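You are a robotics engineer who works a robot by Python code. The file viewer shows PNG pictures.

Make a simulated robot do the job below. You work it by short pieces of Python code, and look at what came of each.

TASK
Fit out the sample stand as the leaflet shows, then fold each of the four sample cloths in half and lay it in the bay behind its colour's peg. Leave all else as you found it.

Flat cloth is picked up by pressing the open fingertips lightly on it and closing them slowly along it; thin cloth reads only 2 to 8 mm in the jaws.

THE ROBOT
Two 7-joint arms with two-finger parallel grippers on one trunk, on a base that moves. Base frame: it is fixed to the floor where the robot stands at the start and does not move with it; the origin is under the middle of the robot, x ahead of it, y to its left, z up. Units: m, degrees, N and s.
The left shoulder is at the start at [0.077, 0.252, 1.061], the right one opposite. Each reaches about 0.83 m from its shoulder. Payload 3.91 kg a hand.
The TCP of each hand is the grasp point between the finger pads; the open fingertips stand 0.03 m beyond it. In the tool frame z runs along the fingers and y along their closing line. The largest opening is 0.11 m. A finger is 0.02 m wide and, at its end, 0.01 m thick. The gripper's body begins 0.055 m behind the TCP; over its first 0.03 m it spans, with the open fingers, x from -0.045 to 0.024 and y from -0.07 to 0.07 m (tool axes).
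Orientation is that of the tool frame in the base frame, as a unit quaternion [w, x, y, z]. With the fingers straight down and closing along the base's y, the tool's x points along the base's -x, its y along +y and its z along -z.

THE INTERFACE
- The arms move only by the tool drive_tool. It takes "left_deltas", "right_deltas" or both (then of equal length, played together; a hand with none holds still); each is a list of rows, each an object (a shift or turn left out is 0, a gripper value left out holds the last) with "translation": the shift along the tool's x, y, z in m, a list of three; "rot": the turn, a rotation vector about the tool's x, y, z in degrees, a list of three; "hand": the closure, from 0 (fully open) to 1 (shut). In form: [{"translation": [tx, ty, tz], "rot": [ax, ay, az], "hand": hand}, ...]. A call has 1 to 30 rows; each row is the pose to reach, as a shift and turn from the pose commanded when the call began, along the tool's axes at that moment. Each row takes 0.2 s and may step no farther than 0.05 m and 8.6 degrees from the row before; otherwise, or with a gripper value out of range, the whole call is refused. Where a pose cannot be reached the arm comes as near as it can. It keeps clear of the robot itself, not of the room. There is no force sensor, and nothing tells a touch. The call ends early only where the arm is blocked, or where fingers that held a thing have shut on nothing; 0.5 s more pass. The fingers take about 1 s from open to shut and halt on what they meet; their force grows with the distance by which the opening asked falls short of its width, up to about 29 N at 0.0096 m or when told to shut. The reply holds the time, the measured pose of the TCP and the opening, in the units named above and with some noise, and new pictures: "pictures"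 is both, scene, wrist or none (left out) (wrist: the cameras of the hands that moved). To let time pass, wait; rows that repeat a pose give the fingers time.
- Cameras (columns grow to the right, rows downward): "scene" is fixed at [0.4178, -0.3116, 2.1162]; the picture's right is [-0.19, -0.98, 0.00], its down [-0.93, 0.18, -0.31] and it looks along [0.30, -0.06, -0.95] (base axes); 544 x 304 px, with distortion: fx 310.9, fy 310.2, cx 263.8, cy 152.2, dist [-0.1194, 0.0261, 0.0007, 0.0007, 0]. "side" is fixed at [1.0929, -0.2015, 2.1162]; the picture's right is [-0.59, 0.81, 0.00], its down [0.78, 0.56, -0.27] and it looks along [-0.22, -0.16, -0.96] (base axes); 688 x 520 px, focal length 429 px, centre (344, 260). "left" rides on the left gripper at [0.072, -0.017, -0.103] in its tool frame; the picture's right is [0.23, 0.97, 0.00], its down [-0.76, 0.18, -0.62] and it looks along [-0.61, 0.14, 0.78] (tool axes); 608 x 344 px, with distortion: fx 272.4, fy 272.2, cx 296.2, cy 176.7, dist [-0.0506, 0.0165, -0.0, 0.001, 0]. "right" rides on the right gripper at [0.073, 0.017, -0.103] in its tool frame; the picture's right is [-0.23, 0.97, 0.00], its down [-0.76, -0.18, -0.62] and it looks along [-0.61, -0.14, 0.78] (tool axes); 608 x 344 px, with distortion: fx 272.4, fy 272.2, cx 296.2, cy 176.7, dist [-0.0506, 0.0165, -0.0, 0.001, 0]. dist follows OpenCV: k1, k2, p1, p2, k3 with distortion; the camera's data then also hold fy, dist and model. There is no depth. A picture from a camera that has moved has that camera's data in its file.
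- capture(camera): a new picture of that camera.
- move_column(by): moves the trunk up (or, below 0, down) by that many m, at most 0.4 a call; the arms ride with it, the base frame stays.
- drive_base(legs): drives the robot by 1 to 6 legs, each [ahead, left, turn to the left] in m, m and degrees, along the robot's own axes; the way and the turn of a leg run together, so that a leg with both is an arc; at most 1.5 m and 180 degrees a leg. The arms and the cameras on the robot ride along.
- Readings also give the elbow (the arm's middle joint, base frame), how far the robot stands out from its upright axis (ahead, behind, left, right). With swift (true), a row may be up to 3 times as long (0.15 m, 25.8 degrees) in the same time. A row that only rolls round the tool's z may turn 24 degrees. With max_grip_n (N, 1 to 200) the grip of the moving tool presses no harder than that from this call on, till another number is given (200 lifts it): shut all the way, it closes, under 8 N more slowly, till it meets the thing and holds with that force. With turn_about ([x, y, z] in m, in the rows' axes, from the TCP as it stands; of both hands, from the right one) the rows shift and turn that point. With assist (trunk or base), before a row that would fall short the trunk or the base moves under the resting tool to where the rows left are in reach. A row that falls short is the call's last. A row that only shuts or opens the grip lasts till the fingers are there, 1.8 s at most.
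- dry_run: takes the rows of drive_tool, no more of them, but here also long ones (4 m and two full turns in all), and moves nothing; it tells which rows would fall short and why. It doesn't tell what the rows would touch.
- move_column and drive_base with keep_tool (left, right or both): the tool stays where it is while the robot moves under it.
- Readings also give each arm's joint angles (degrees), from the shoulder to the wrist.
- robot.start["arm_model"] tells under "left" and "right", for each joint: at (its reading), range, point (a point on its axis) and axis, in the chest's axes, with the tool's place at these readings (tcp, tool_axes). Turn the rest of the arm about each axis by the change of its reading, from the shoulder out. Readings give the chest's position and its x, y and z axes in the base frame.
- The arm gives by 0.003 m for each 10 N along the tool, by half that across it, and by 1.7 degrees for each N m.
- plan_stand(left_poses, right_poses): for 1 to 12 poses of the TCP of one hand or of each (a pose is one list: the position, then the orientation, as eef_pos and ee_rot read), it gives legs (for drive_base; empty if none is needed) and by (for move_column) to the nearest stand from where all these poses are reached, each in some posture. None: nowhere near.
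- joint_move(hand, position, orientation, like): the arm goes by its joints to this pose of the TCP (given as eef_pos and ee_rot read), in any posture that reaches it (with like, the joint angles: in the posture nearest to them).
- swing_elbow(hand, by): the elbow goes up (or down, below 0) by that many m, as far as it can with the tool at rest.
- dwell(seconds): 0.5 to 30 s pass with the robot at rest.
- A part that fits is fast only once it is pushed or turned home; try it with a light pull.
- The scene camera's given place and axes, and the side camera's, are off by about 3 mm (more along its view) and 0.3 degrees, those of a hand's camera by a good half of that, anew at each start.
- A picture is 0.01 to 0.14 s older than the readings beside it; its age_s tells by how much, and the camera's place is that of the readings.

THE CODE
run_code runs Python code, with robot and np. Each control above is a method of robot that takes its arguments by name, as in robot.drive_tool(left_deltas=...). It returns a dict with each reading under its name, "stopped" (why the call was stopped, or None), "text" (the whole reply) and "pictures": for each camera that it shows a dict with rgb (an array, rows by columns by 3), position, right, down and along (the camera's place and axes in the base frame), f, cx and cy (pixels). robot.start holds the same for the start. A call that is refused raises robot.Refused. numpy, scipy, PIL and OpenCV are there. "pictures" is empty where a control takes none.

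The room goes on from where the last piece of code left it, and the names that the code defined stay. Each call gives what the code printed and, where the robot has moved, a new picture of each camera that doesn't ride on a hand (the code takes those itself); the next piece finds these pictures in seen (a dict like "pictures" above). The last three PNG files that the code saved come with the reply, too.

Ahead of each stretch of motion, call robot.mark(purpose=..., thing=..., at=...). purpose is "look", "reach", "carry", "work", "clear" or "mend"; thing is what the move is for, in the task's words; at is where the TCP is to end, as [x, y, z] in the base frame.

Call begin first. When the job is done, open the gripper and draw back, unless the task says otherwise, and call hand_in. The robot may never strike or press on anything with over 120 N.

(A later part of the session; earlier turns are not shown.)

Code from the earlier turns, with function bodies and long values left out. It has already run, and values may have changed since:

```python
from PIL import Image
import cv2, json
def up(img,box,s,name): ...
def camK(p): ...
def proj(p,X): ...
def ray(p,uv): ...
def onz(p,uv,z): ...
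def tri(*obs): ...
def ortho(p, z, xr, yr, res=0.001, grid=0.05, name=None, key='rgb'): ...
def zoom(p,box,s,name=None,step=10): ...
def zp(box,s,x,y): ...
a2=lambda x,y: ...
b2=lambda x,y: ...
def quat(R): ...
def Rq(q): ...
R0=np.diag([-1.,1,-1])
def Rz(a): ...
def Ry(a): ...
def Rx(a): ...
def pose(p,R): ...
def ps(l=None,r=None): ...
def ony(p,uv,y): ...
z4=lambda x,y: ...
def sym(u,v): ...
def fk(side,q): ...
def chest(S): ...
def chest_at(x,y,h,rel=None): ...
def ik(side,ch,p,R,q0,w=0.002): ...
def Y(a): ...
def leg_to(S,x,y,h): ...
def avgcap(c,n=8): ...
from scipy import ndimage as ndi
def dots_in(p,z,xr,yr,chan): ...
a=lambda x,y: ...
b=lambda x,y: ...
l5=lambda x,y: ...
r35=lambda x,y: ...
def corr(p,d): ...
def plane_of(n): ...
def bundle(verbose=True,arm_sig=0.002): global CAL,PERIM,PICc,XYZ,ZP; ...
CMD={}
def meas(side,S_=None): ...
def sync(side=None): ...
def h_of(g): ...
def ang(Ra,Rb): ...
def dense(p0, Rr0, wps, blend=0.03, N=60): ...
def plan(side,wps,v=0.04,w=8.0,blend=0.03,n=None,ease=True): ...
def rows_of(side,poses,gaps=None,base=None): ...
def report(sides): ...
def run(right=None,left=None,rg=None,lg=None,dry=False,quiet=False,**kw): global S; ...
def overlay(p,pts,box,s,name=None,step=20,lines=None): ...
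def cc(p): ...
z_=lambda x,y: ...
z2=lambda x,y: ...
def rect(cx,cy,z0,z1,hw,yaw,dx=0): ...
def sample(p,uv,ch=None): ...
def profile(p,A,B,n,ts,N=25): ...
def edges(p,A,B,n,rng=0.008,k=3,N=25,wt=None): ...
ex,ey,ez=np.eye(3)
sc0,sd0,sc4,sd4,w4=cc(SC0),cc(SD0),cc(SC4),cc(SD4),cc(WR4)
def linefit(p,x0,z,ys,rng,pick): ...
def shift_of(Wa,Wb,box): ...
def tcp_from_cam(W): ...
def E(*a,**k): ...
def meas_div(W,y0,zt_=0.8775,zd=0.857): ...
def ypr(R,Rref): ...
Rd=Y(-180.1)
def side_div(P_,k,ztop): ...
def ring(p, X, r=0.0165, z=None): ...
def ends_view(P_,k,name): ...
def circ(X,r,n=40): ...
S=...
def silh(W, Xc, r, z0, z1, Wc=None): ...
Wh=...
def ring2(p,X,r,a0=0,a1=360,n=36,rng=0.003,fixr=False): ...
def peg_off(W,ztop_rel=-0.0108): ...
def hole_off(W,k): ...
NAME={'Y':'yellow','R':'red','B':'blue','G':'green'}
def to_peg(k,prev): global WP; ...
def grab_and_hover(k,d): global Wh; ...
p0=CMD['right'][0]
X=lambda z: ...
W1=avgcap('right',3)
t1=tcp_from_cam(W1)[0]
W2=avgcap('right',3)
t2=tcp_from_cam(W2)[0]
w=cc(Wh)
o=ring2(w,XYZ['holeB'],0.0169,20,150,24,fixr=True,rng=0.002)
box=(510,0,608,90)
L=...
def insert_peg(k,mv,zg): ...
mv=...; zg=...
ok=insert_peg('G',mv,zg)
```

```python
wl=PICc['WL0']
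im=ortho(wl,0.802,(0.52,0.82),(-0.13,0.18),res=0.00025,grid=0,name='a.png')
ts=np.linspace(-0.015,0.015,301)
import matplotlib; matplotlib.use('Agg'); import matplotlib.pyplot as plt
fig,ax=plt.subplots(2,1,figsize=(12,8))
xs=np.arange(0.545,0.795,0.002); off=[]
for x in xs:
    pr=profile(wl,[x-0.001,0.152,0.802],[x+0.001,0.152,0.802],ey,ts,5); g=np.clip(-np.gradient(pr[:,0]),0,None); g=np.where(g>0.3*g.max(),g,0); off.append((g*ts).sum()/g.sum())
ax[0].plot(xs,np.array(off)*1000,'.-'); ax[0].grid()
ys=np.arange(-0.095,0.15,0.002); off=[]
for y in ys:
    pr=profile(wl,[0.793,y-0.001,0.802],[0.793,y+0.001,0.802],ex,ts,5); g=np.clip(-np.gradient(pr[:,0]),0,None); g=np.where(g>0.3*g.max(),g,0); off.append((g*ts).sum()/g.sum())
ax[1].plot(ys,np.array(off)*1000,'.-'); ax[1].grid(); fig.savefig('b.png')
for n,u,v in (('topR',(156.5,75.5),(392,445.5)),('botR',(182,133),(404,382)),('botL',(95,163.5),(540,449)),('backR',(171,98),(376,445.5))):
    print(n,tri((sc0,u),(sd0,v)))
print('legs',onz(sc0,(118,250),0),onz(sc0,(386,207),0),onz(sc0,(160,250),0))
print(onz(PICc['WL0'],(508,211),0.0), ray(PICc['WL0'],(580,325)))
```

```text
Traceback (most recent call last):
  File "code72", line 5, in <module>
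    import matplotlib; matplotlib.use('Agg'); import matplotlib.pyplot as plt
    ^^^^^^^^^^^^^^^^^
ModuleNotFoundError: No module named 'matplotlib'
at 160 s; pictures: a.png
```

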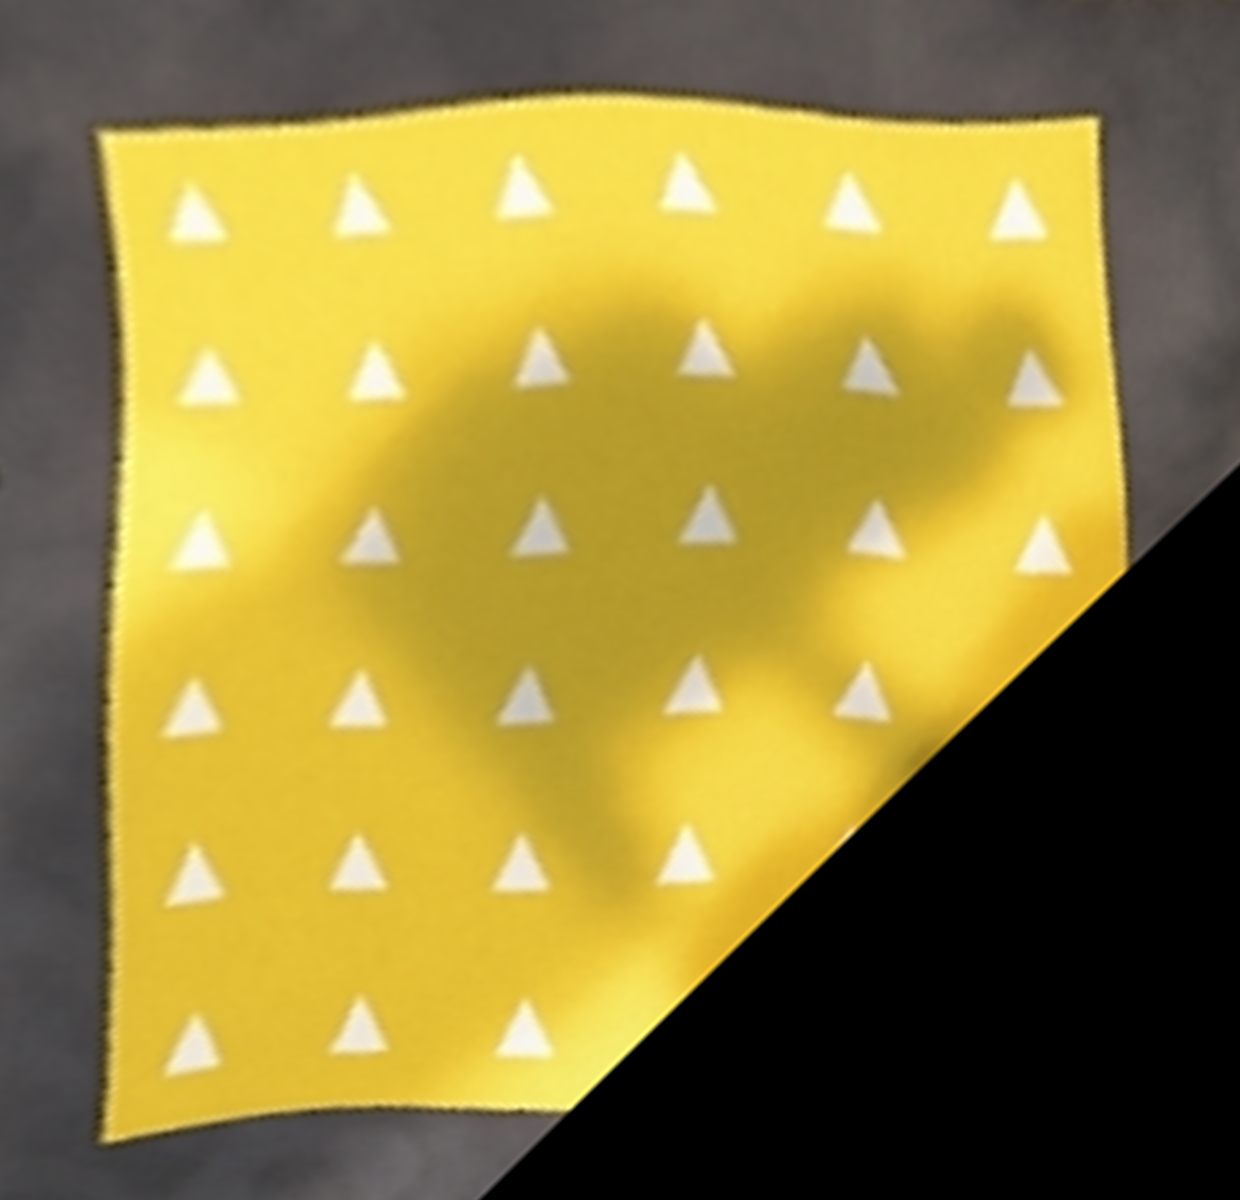

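```python
for n,u,v in (('topR',(156.5,75.5),(392,445.5)),('botR',(182,133),(404,382)),('botL',(95,163.5),(540,449)),('backR',(171,98),(376,445.5))):
    print(n,tri((sc0,u),(sd0,v)))
def cloth_mask(p,k,xr,yr,z=0.803,res=0.001):
    im=ortho(p,z,xr,yr,res=res,grid=0); h=cv2.cvtColor(im,cv2.COLOR_RGB2HSV).astype(int)
    H,Sa,V=h[...,0],h[...,1],h[...,2]
    m={'Y':(H>18)&(H<35)&(Sa>150),'G':(H>45)&(H<85)&(Sa>80),'B':(H>100)&(H<125)&(Sa>100),'R':((H<6)|(H>170))&(Sa>130)}[k]
    m=ndi.binary_fill_holes(ndi.binary_closing(m,iterations=2)); l,n=ndi.label(m)
    return l==(1+np.argmax(ndi.sum(m,l,range(1,n+1)))),im
CL={}
for k,yr in {'Y':(-0.115,0.175),'G':(-0.42,-0.12),'B':(-0.72,-0.42),'R':(-1.02,-0.72)}.items():
    xr=(0.515,0.812); m,im=cloth_mask(sd0,k,xr,yr); r,c=np.nonzero(m); P_=np.stack([xr[1]-r*0.001,yr[1]-c*0.001],1)
    cen=P_.mean(0); rows=[]
    for x in np.arange(0.56,0.78,0.01):
        s=np.abs(P_[:,0]-x)<0.003; rows.append([x,(P_[s,1].max()+P_[s,1].min())/2,P_[s,1].max()-P_[s,1].min()])
    rows=np.array(rows); f=np.polyfit(rows[:,0]-cen[0],rows[:,1],1)
    s=np.abs(P_[:,1]-cen[1])<0.01
    CL[k]=(cen,np.degrees(np.arctan(f[0]))); print(k,cen,'yaw',round(CL[k][1],2),'width',rows[:,2].mean().round(4),'x',P_[s,0].min(),P_[s,0].max(),'mid res',((rows[:,1]-np.polyval(f,rows[:,0]-cen[0]))*1000).round(0)[::2])
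BAY={'G':-0.1732,'R':-0.3389,'B':-0.5045,'Y':-0.670}
print(S['chest position'],S['robot x, y, heading'],S['left_joint angles'],S['left_eef_pos'])
for k in 'GRBY':
    ps(r=[pose([1.09,BAY[k]+0.035,0.84],Y(180)),pose([1.09,BAY[k]-0.06,0.95],Y(180))],l=[pose([0.925,BAY[k]+0.035,0.84],Y(0)),pose([0.925,BAY[k]-0.06,0.95],Y(0))])
```

```text
topR (array([ 1.1459, -0.0272,  1.062 ]), [0.0015615092730111727, 0.0015615092730111458])
botR (array([ 0.9948, -0.0522,  0.8019]), [0.0007345523245691307, 0.000734552324569169])
botL (array([0.9222, 0.3568, 0.8115]), [0.0009153400683694718, 0.0009153400683693626])
backR (array([ 1.1854, -0.0192,  0.801 ]), [0.00019978680437741366, 0.00019978680437743302])
Y [0.6667 0.0272] yaw -0.72 width 0.2543 x 0.54 0.799 mid res [ 1.  1.  1.  0. -0. -2. -2. -2. -1.  0.  3.]
G [ 0.6656 -0.2724] yaw -3.57 width 0.2479 x 0.542 0.794 mid res [ 1.  1.  1. -0. -0. -2. -2. -2. -1.  1.  2.]
B [ 0.6638 -0.5712] yaw -1.62 width 0.2495 x 0.539 0.794 mid res [ 1.  1.  1. -0. -1. -2. -1. -1. -1.  0.  2.]
R [ 0.6625 -0.8708] yaw -4.35 width 0.2532 x 0.537 0.793 mid res [ 2.  1.  0. -0. -1. -1. -2. -2. -0.  0.  2.]
[0.4116, -0.439, 1.1708] [0.3785, -0.4521, 30.2] [116.2, 44.6, -63.3, 115.8, 104.2, -114.2, 75.0] [0.6315, -0.0711, 1.1285]
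legs: None
by: None
legs: None
by: None
legs: [[0.075, -0.15, 0.0], [0.0, 0.0, -15.0]]
by: 0.0
legs: None
by: None
at 160 s; pictures: scene, side
```

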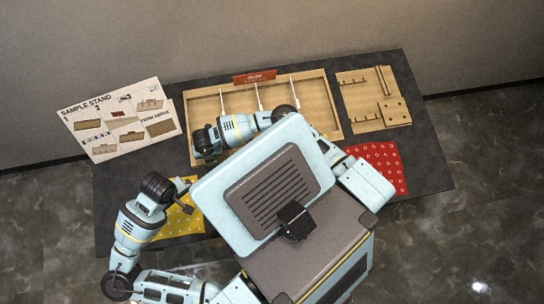

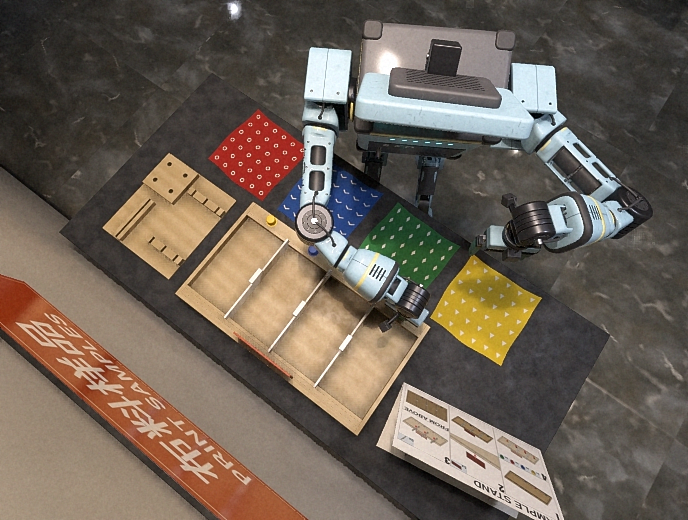

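```python
for nm,st,pl_,pr_ in (('pick',(0.22,-0.307,20),[0.58,-0.267,0.83],[0.75,-0.278,0.83]),('lift',(0.22,-0.307,20),[0.63,-0.3,1.03],[0.80,-0.3,1.03]),
   ('start',(0.47,-0.208,20),[0.922,-0.24,0.95],[1.092,-0.24,0.95]),('high',(0.47,-0.208,20),[0.922,-0.24,1.03],[1.092,-0.24,1.03]),('end',(0.47,-0.208,20),[0.922,-0.135,0.84],[1.092,-0.135,0.84])):
    ch=chest_at(*st)
    ql,el,_,pl2=ik('left',ch,pl_,Y(0),[110,44,-80,100,100,-90,75]); qr,er_,_,pr2=ik('right',ch,pr_,Y(180),[110,30,-95,90,-95,85,90])
    print(nm,'L',ql.round(),round(el,4),pl2[3].round(2),'R',qr.round(),round(er_,4),pr2[3].round(2))
P0=robot.start['pictures']
print('legs',onz(P0['left'],(323.6,41),0),onz(P0['right'],(146,91),0))
```

```text
pick L [  98.   -1. -100.   97.   73.  -83.   80.] 0.0 [0.5  0.03 1.07] R [ 103.   32.  -99.   94. -101.   76.   83.] 0.0 [ 0.69 -0.57  1.1 ]
lift L [120.  -8. -86.  86.  95. -94.  74.] 0.0 [ 0.52 -0.01  1.2 ] R [120.  36. -88.  90. -86.  95.  74.] 0.0 [ 0.69 -0.59  1.19]
start L [113. -18. -93.  68.  90. -87.  66.] 0.0 [0.77 0.03 1.15] R [113.  39. -92.  84. -91.  87.  65.] 0.0 [ 0.93 -0.51  1.16]
high L [121. -18. -87.  67.  95. -93.  66.] 0.0 [0.77 0.03 1.2 ] R [120.  39. -88.  83. -86.  95.  65.] 0.0 [ 0.93 -0.5   1.19]
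end L [101.  -2. -97.  78.  79. -81.  62.] 0.0 [0.76 0.12 1.08] R [104.  19. -95.  63. -95.  78.  65.] 0.0 [ 0.94 -0.39  1.1 ]
legs [0.5481 0.3445 0.    ] [ 0.5417 -1.1666  0.    ]
at 160 s; pictures: none, as the robot has not moved
```

```python
p0=CMD['right'][0]
robot.mark(purpose='clear',thing='green peg',at=[p0[0],p0[1],0.95])
run(right=[CMD['right']],rg=0.046)
run(right=plan('right',[([p0[0],p0[1],0.92],Rd),([p0[0]+0.02,p0[1]-0.04,0.96],Rd)],v=0.035,blend=0.025))
def drive(x,y,h):
    global S
    pre={s:(meas(s),CMD[s]) for s in CMD}
    S=robot.drive_base(legs=[leg_to(S,x,y,h)]); print('base',S['robot x, y, heading'],S['stopped'],S['left_eef_pos'],S['right_eef_pos'],S['left_finger_gap'],S['right_finger_gap'])
    for s in ('left','right'):
        p,R=meas(s); CMD[s]=(p+[0,0,0.0005],R)
robot.mark(purpose='reach',thing='green cloth',at=[0.75,-0.278,0.83])
drive(0.22,-0.34,20)
SDc=avgcap('side',6); SCc=avgcap('scene',6)
ortho(cc(SDc),0.807,(0.5,1.22),(-1.0,0.2),res=0.001,name='a.png');
```

```text
right t=160.5 pos [ 0.8395 -0.1728  0.8717] err mm [ 0.3 -0.7 -1.6] rot err [0.  0.  0.1] gap 0.0461 q [106, 4, -95, 68, -96, 81, 95]
right t=161.9 pos [ 0.8592 -0.2125  0.9584] err mm [-0.  -0.4 -1.6] rot err [0.  0.  0.1] gap 0.0461 q [113, 13, -91, 79, -91, 89, 96]
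base [0.2201, -0.3501, 20.3] None [0.5356, -0.0094, 1.1283] [0.7359, -0.1875, 0.9581] 0.11 0.0461
at 164 s; pictures: scene, side, a.png
```

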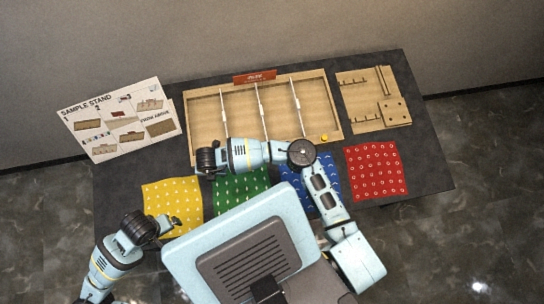

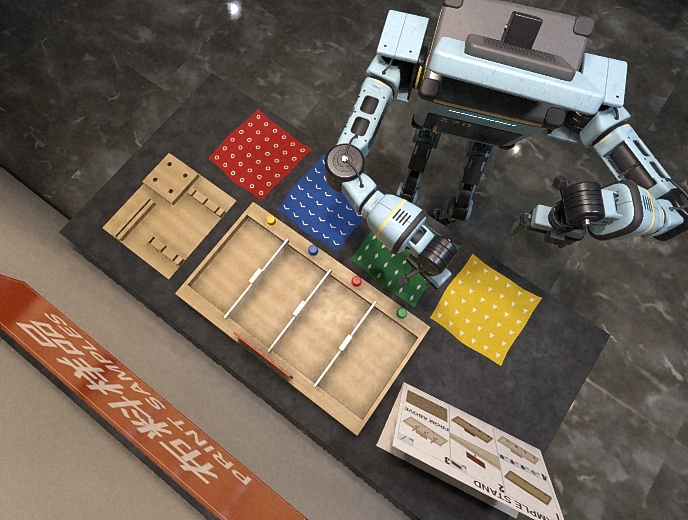

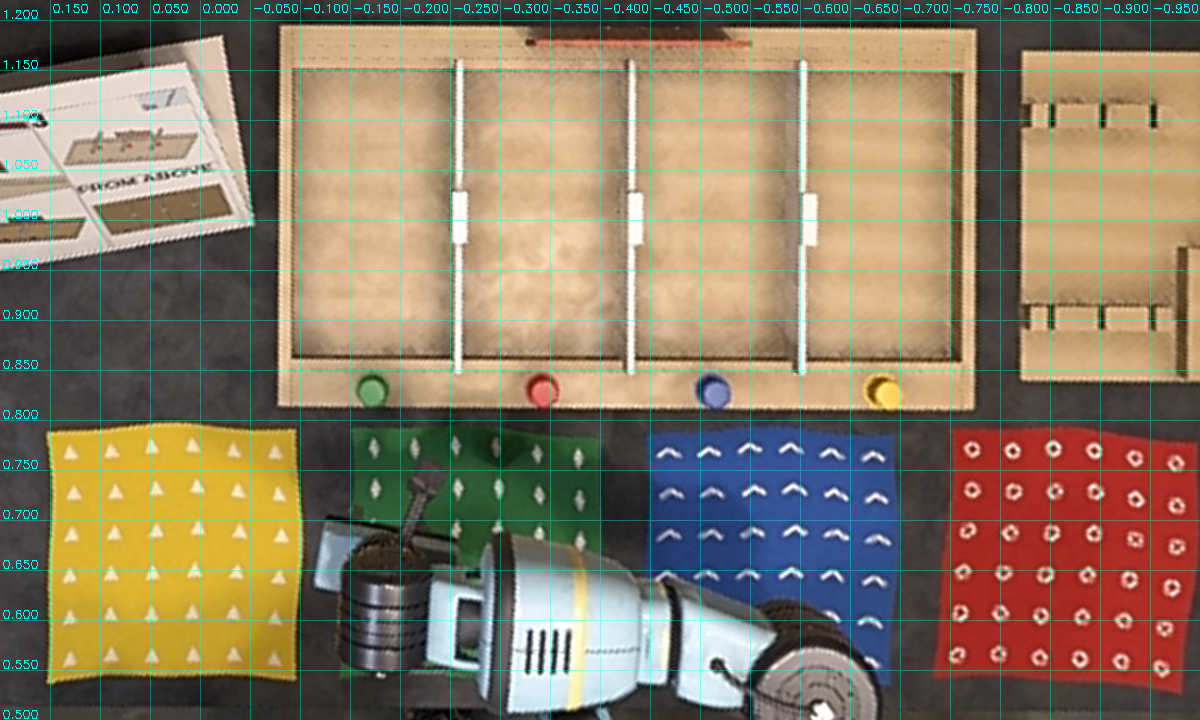

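```python
D2=0.085
def pinch_pts(k):
    cen,yw=CL[k]; yw=yw*0.85; u=np.array([np.cos(np.radians(yw)),np.sin(np.radians(yw))]); c=cen+0.002*u
    return c-D2*u,c+D2*u,yw
def both(lw,rw,v=0.04,blend=0.03,w=8.0):
    n=max(len(plan('left',lw,v=v,blend=blend,w=w)),len(plan('right',rw,v=v,blend=blend,w=w)))
    return plan('left',lw,n=n,v=v,blend=blend,w=w),plan('right',rw,n=n,v=v,blend=blend,w=w)
pn,pf,yw=pinch_pts('G'); print(pn,pf,yw)
G0=0.046
pl_,pr_=both([([*pn,0.92],Y(yw)),([*pn,0.875],Y(yw))],[([*pf,0.92],Y(180+yw)),([*pf,0.875],Y(180+yw))])
r=run(left=pl_,right=pr_,dry=True)
if 'short' not in r['text']:
    run(left=pl_,right=pr_,lg=list(np.linspace(0.10,G0,len(pl_)-2)))
    WLc=avgcap('left',3); WRc=avgcap('right',3)
    mid=[([[*(pn-(pf-pn)*0.25),0.803],[*(pf+(pf-pn)*0.25),0.803]],(255,0,255))]
    Image.fromarray(np.vstack([overlay(cc(W),{},(0,0,608,260),2.2,None,50,lines=mid) for W in (WLc,WRc)])).save('a.png')
```

```text
[ 0.5828 -0.268 ] [ 0.7525 -0.277 ] -3.0361177476826704
11 rows: every row is in reach
right t=167.1 pos [ 0.7527 -0.2772  0.8737] err mm [ 0.2 -0.2 -1.3] rot err [ 0.23 -0.12 -0.06] gap 0.0461 q [106, 28, -95, 90, -98, 81, 87]
left t=167.1 pos [ 0.5826 -0.2673  0.8745] err mm [-0.2  0.7 -0.5] rot err [0.   0.11 0.06] gap 0.0461 q [104, 6, -97, 103, 78, -85, 75]
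at 167 s; pictures: scene, side, a.png
```

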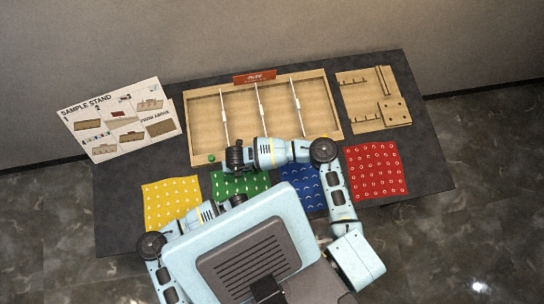

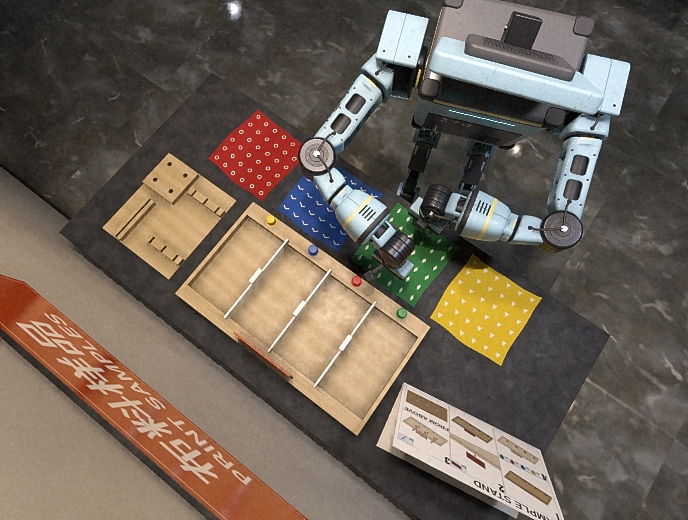

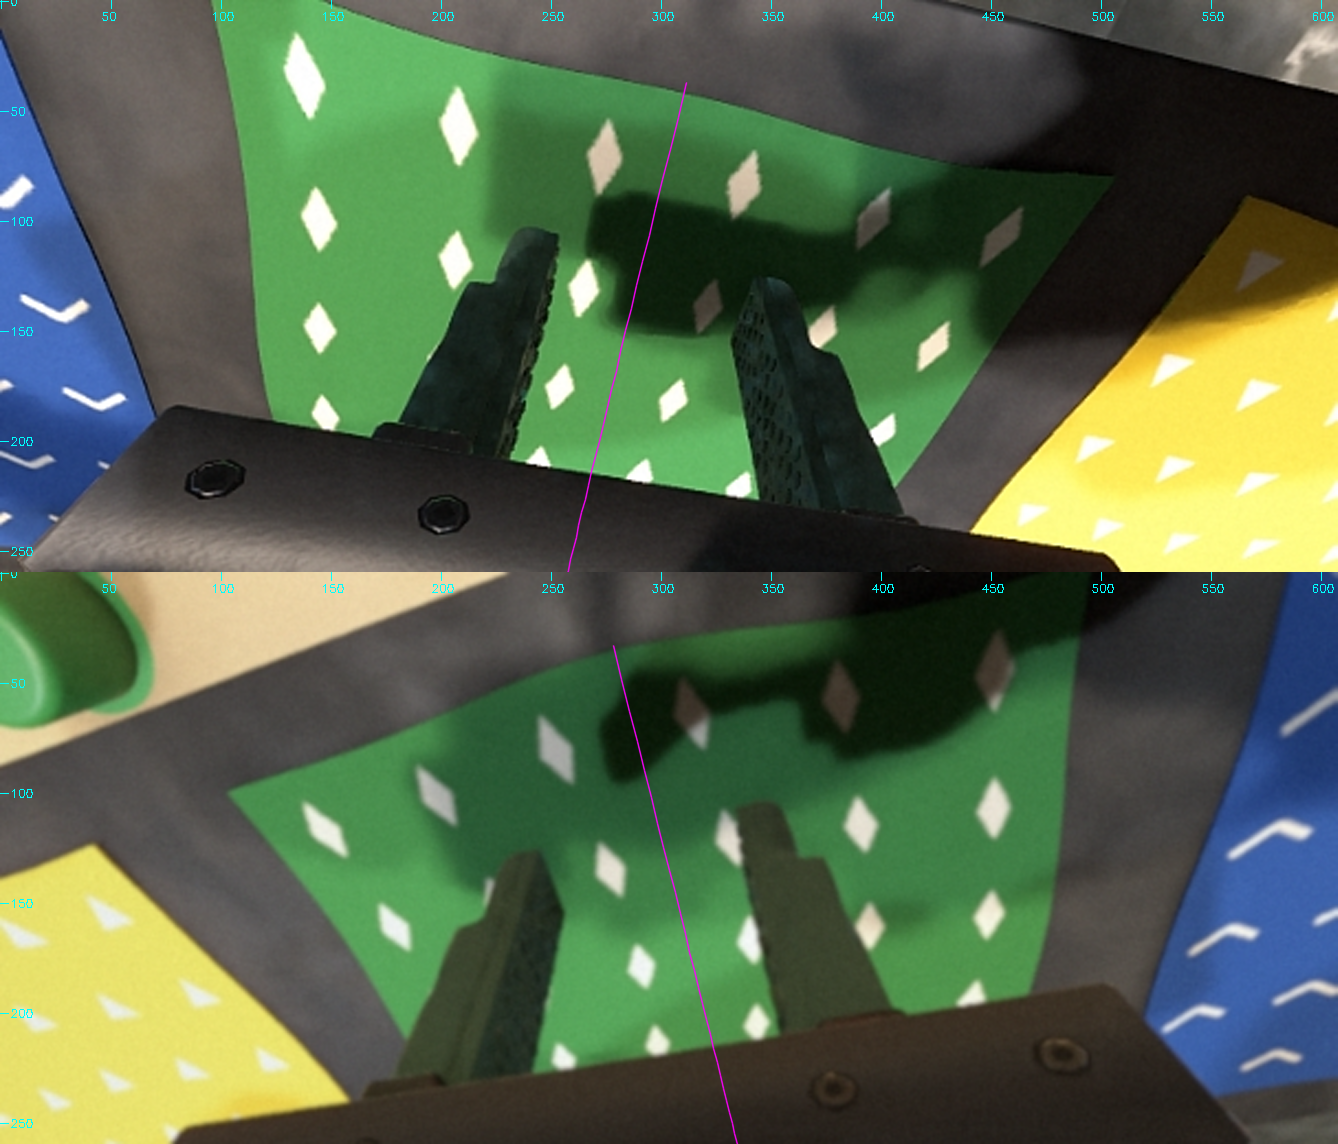

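```python
RL,RR=Y(yw),Rx(-0.2)@Y(180+yw)
zs=(0.862,0.848,0.838,0.832,0.829)
run(left=[(np.array([*pn,z]),RL) for z in zs],right=[(np.array([pf[0],pf[1]-0.0005,z+0.0008]),RR) for z in zs])
WLc=avgcap('left',2); WRc=avgcap('right',2)
Image.fromarray(np.vstack([zoom(W,(100,0,500,240),3,None,50) for W in (WLc,WRc)])).save('a.png')
```

```text
right t=168.4 pos [ 0.7514 -0.2771  0.83  ] err mm [-1.1  0.4  0.2] rot err [-0.15 -0.11 -0.06] gap 0.0461 q [102, 26, -97, 87, -101, 78, 86]
left t=168.4 pos [ 0.5825 -0.268   0.8326] err mm [-0.3 -0.   3.6] rot err [ 0.23 -0.01  0.17] gap 0.0461 q [100, 5, -100, 100, 74, -82, 74]
at 168 s; pictures: scene, side, a.png
```

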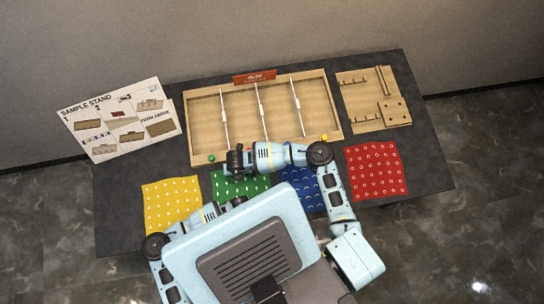

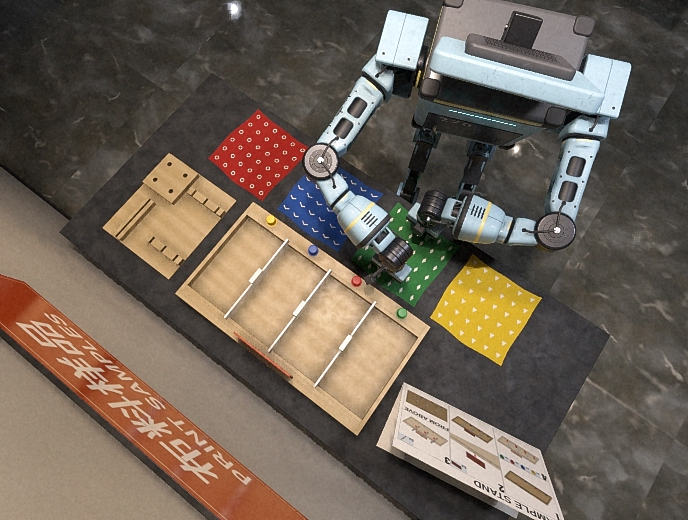

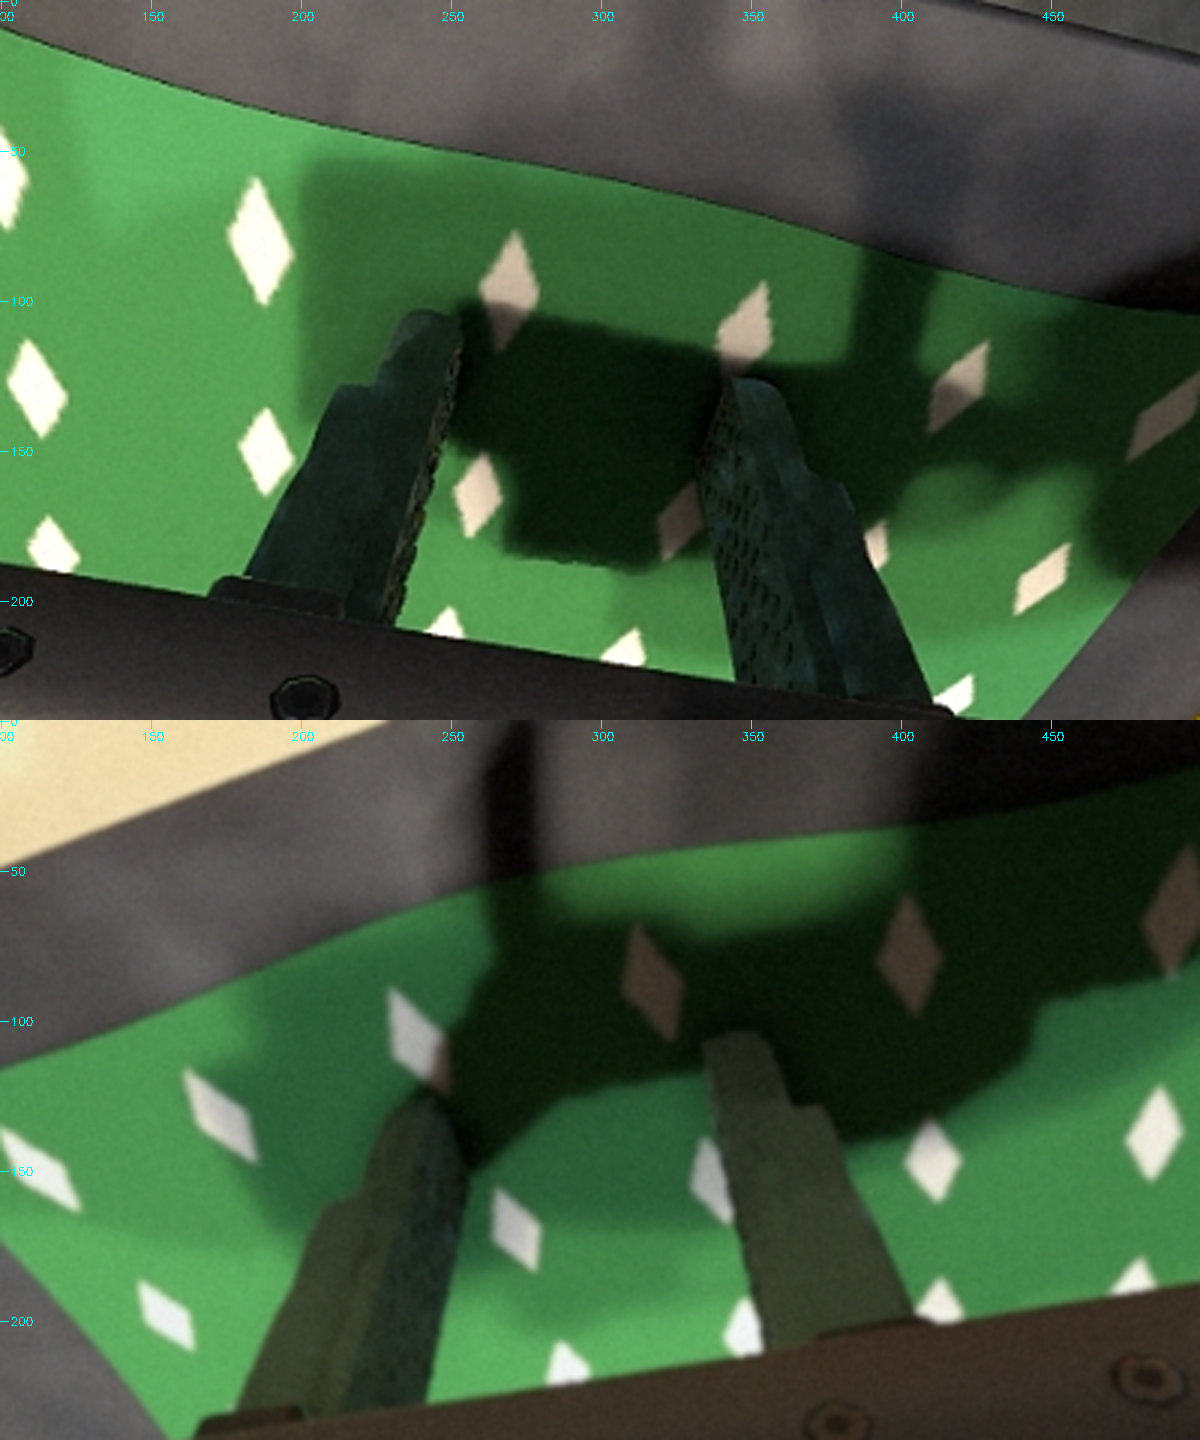

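```python
robot.mark(purpose='work',thing='green cloth',at=[pf[0],pf[1],0.83])
gs=list(np.linspace(G0,0,10))[1:]
run(left=[(np.array([*pn,0.8312]),RL)]*9,right=[(np.array([pf[0],pf[1]-0.0005,0.8294]),RR)]*9,lg=gs,rg=gs)
WLc=avgcap('left',2); WRc=avgcap('right',2)
Image.fromarray(np.vstack([zoom(W,(0,0,608,240),2.3,None,50) for W in (WLc,WRc)])).save('a.png')
zoom(avgcap('side',2),(330,180,480,320),6,'b.png');
```

```text
right t=176.2 pos [ 0.7519 -0.2775  0.83  ] err mm [-0.6 -0.   0.6] rot err [0.09 0.   0.17] gap 0.0022 q [102, 26, -96, 87, -101, 78, 86]
left t=176.2 pos [ 0.5829 -0.2687  0.833 ] err mm [ 0.1 -0.7  1.8] rot err [-0.   -0.11 -0.17] gap 0.0061 q [100, 5, -100, 100, 74, -82, 74]
at 176 s; pictures: scene, side, a.png, b.png
```

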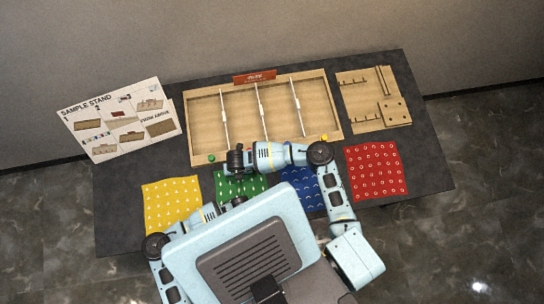

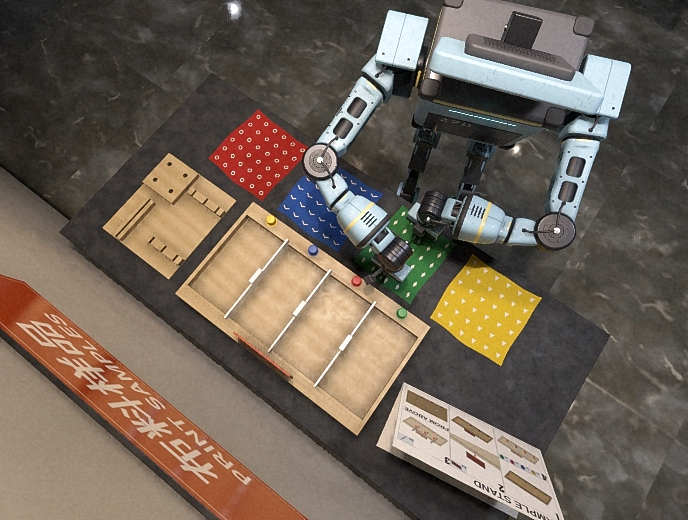

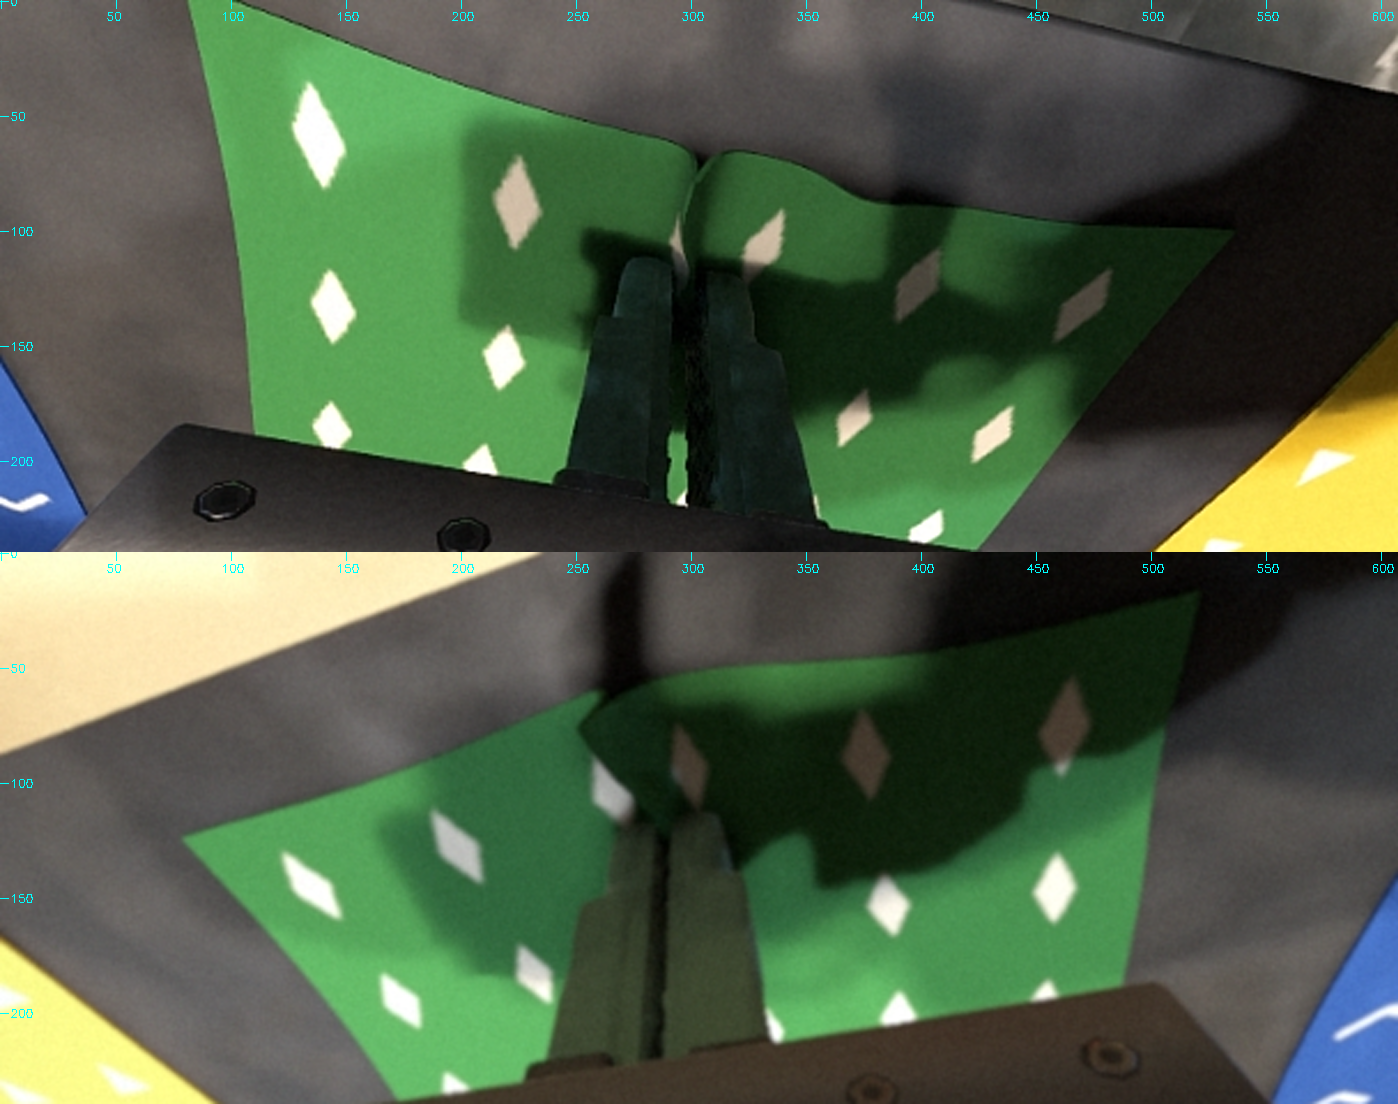

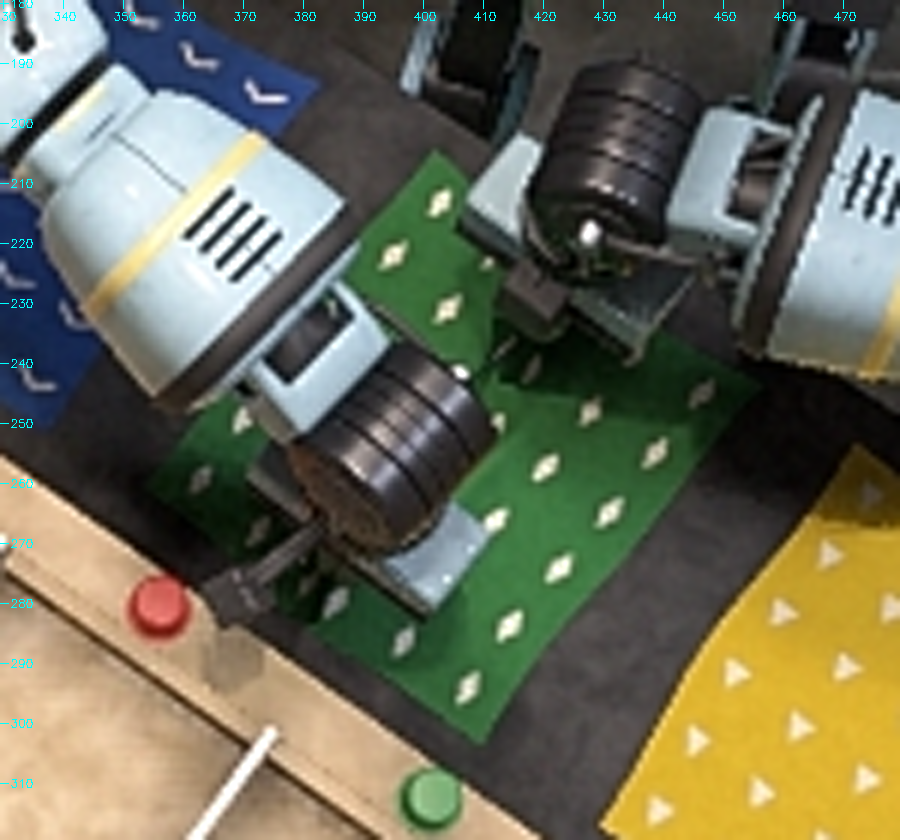

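```python
def halves(W,side,dx=0.0):
    w=cc(W); p,R=meas(side); e=R[:,1]*np.sign(R[1,1]); u=np.cross(e,ez); out=[]
    for sg in (1,-1):
        c=np.array([p[0],p[1],0.8025])+u*dx+sg*e*0.108
        ee=E(w,c-u*0.004,c+u*0.004,sg*e,0.022,k=1); out.append(round(108+ee[0][0],1))
    return out
for dx in (-0.02,0,0.02): print(dx,'near (left,right)',halves(WLc,'left',dx),'far',halves(WRc,'right',dx))
sdx=cc(avgcap('side',3))
ortho(sdx,0.803,(0.51,0.82),(-0.43,-0.12),res=0.0004,name='a.png',grid=0.02);
```

```text
-0.02 near (left,right) [89.8, 101.1] far [90.4, 87.1]
0 near (left,right) [114.3, 101.4] far [110.5, 108.0]
0.02 near (left,right) [89.6, 86.3] far [94.0, 88.2]
at 176 s; pictures: a.png
```

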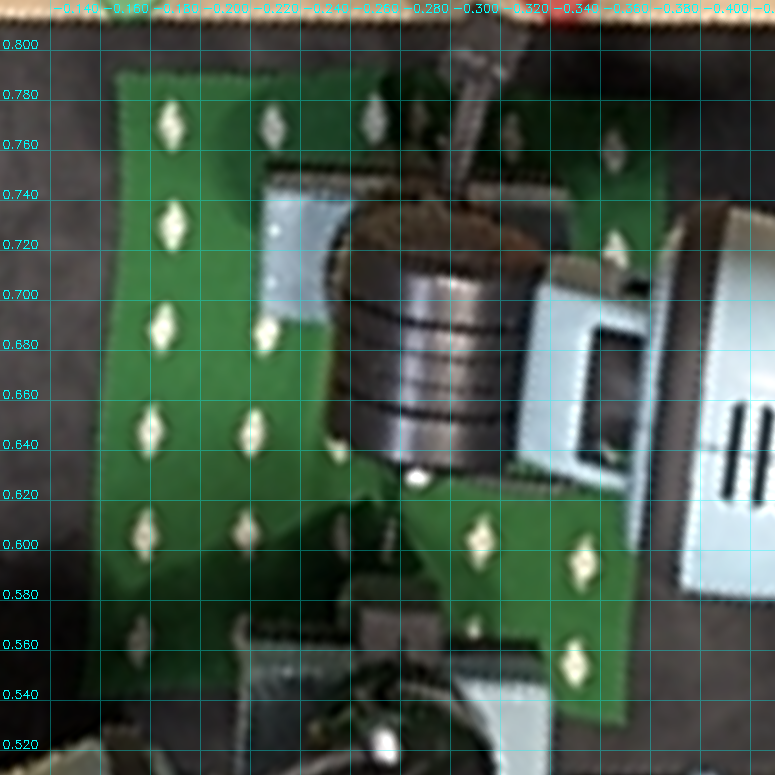

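```python
robot.mark(purpose='work',thing='green cloth',at=[0.80,-0.27,1.02])
c0=(pn+pf)/2
def pair(c,z,yaw,tilt=0,d=D2):
    u=np.array([np.cos(np.radians(yaw)),np.sin(np.radians(yaw))])
    return ([*(np.array(c)-d*u),z+0.0015],Rz(yaw)@Rx(tilt)@R0),([*(np.array(c)+d*u),z],Rz(yaw)@Rx(tilt)@Y(180))
def pairs(lst,**k):
    P_=[pair(*a) for a in lst]; return both([p[0] for p in P_],[p[1] for p in P_],**k)
pl_,pr_=pairs([(c0,0.95,yw),(c0+[0.04,0],1.02,0)],v=0.022,blend=0.04)
run(left=pl_,right=pr_)
WLc=avgcap('left',2); WRc=avgcap('right',2)
Image.fromarray(np.vstack([zoom(W,(100,0,500,240),3,None,50) for W in (WLc,WRc)])).save('a.png')
zoom(avgcap('side',3),(330,180,480,330),6,'b.png'); zoom(avgcap('scene',3),(190,110,300,220),8,'c.png');
```

```text
right t=178.8 pos [ 0.7925 -0.2728  1.0195] err mm [-0.1 -0.3 -0.5] rot err [-0.   -0.11  0.  ] gap 0.0022 q [118, 26, -88, 82, -87, 94, 77]
left t=178.8 pos [ 0.623  -0.2726  1.0208] err mm [ 0.4 -0.1 -0.7] rot err [-0.    0.11 -0.  ] gap 0.0022 q [116, 2, -84, 95, 92, -96, 73]
at 180 s; pictures: scene, side, a.png, b.png, c.png
```

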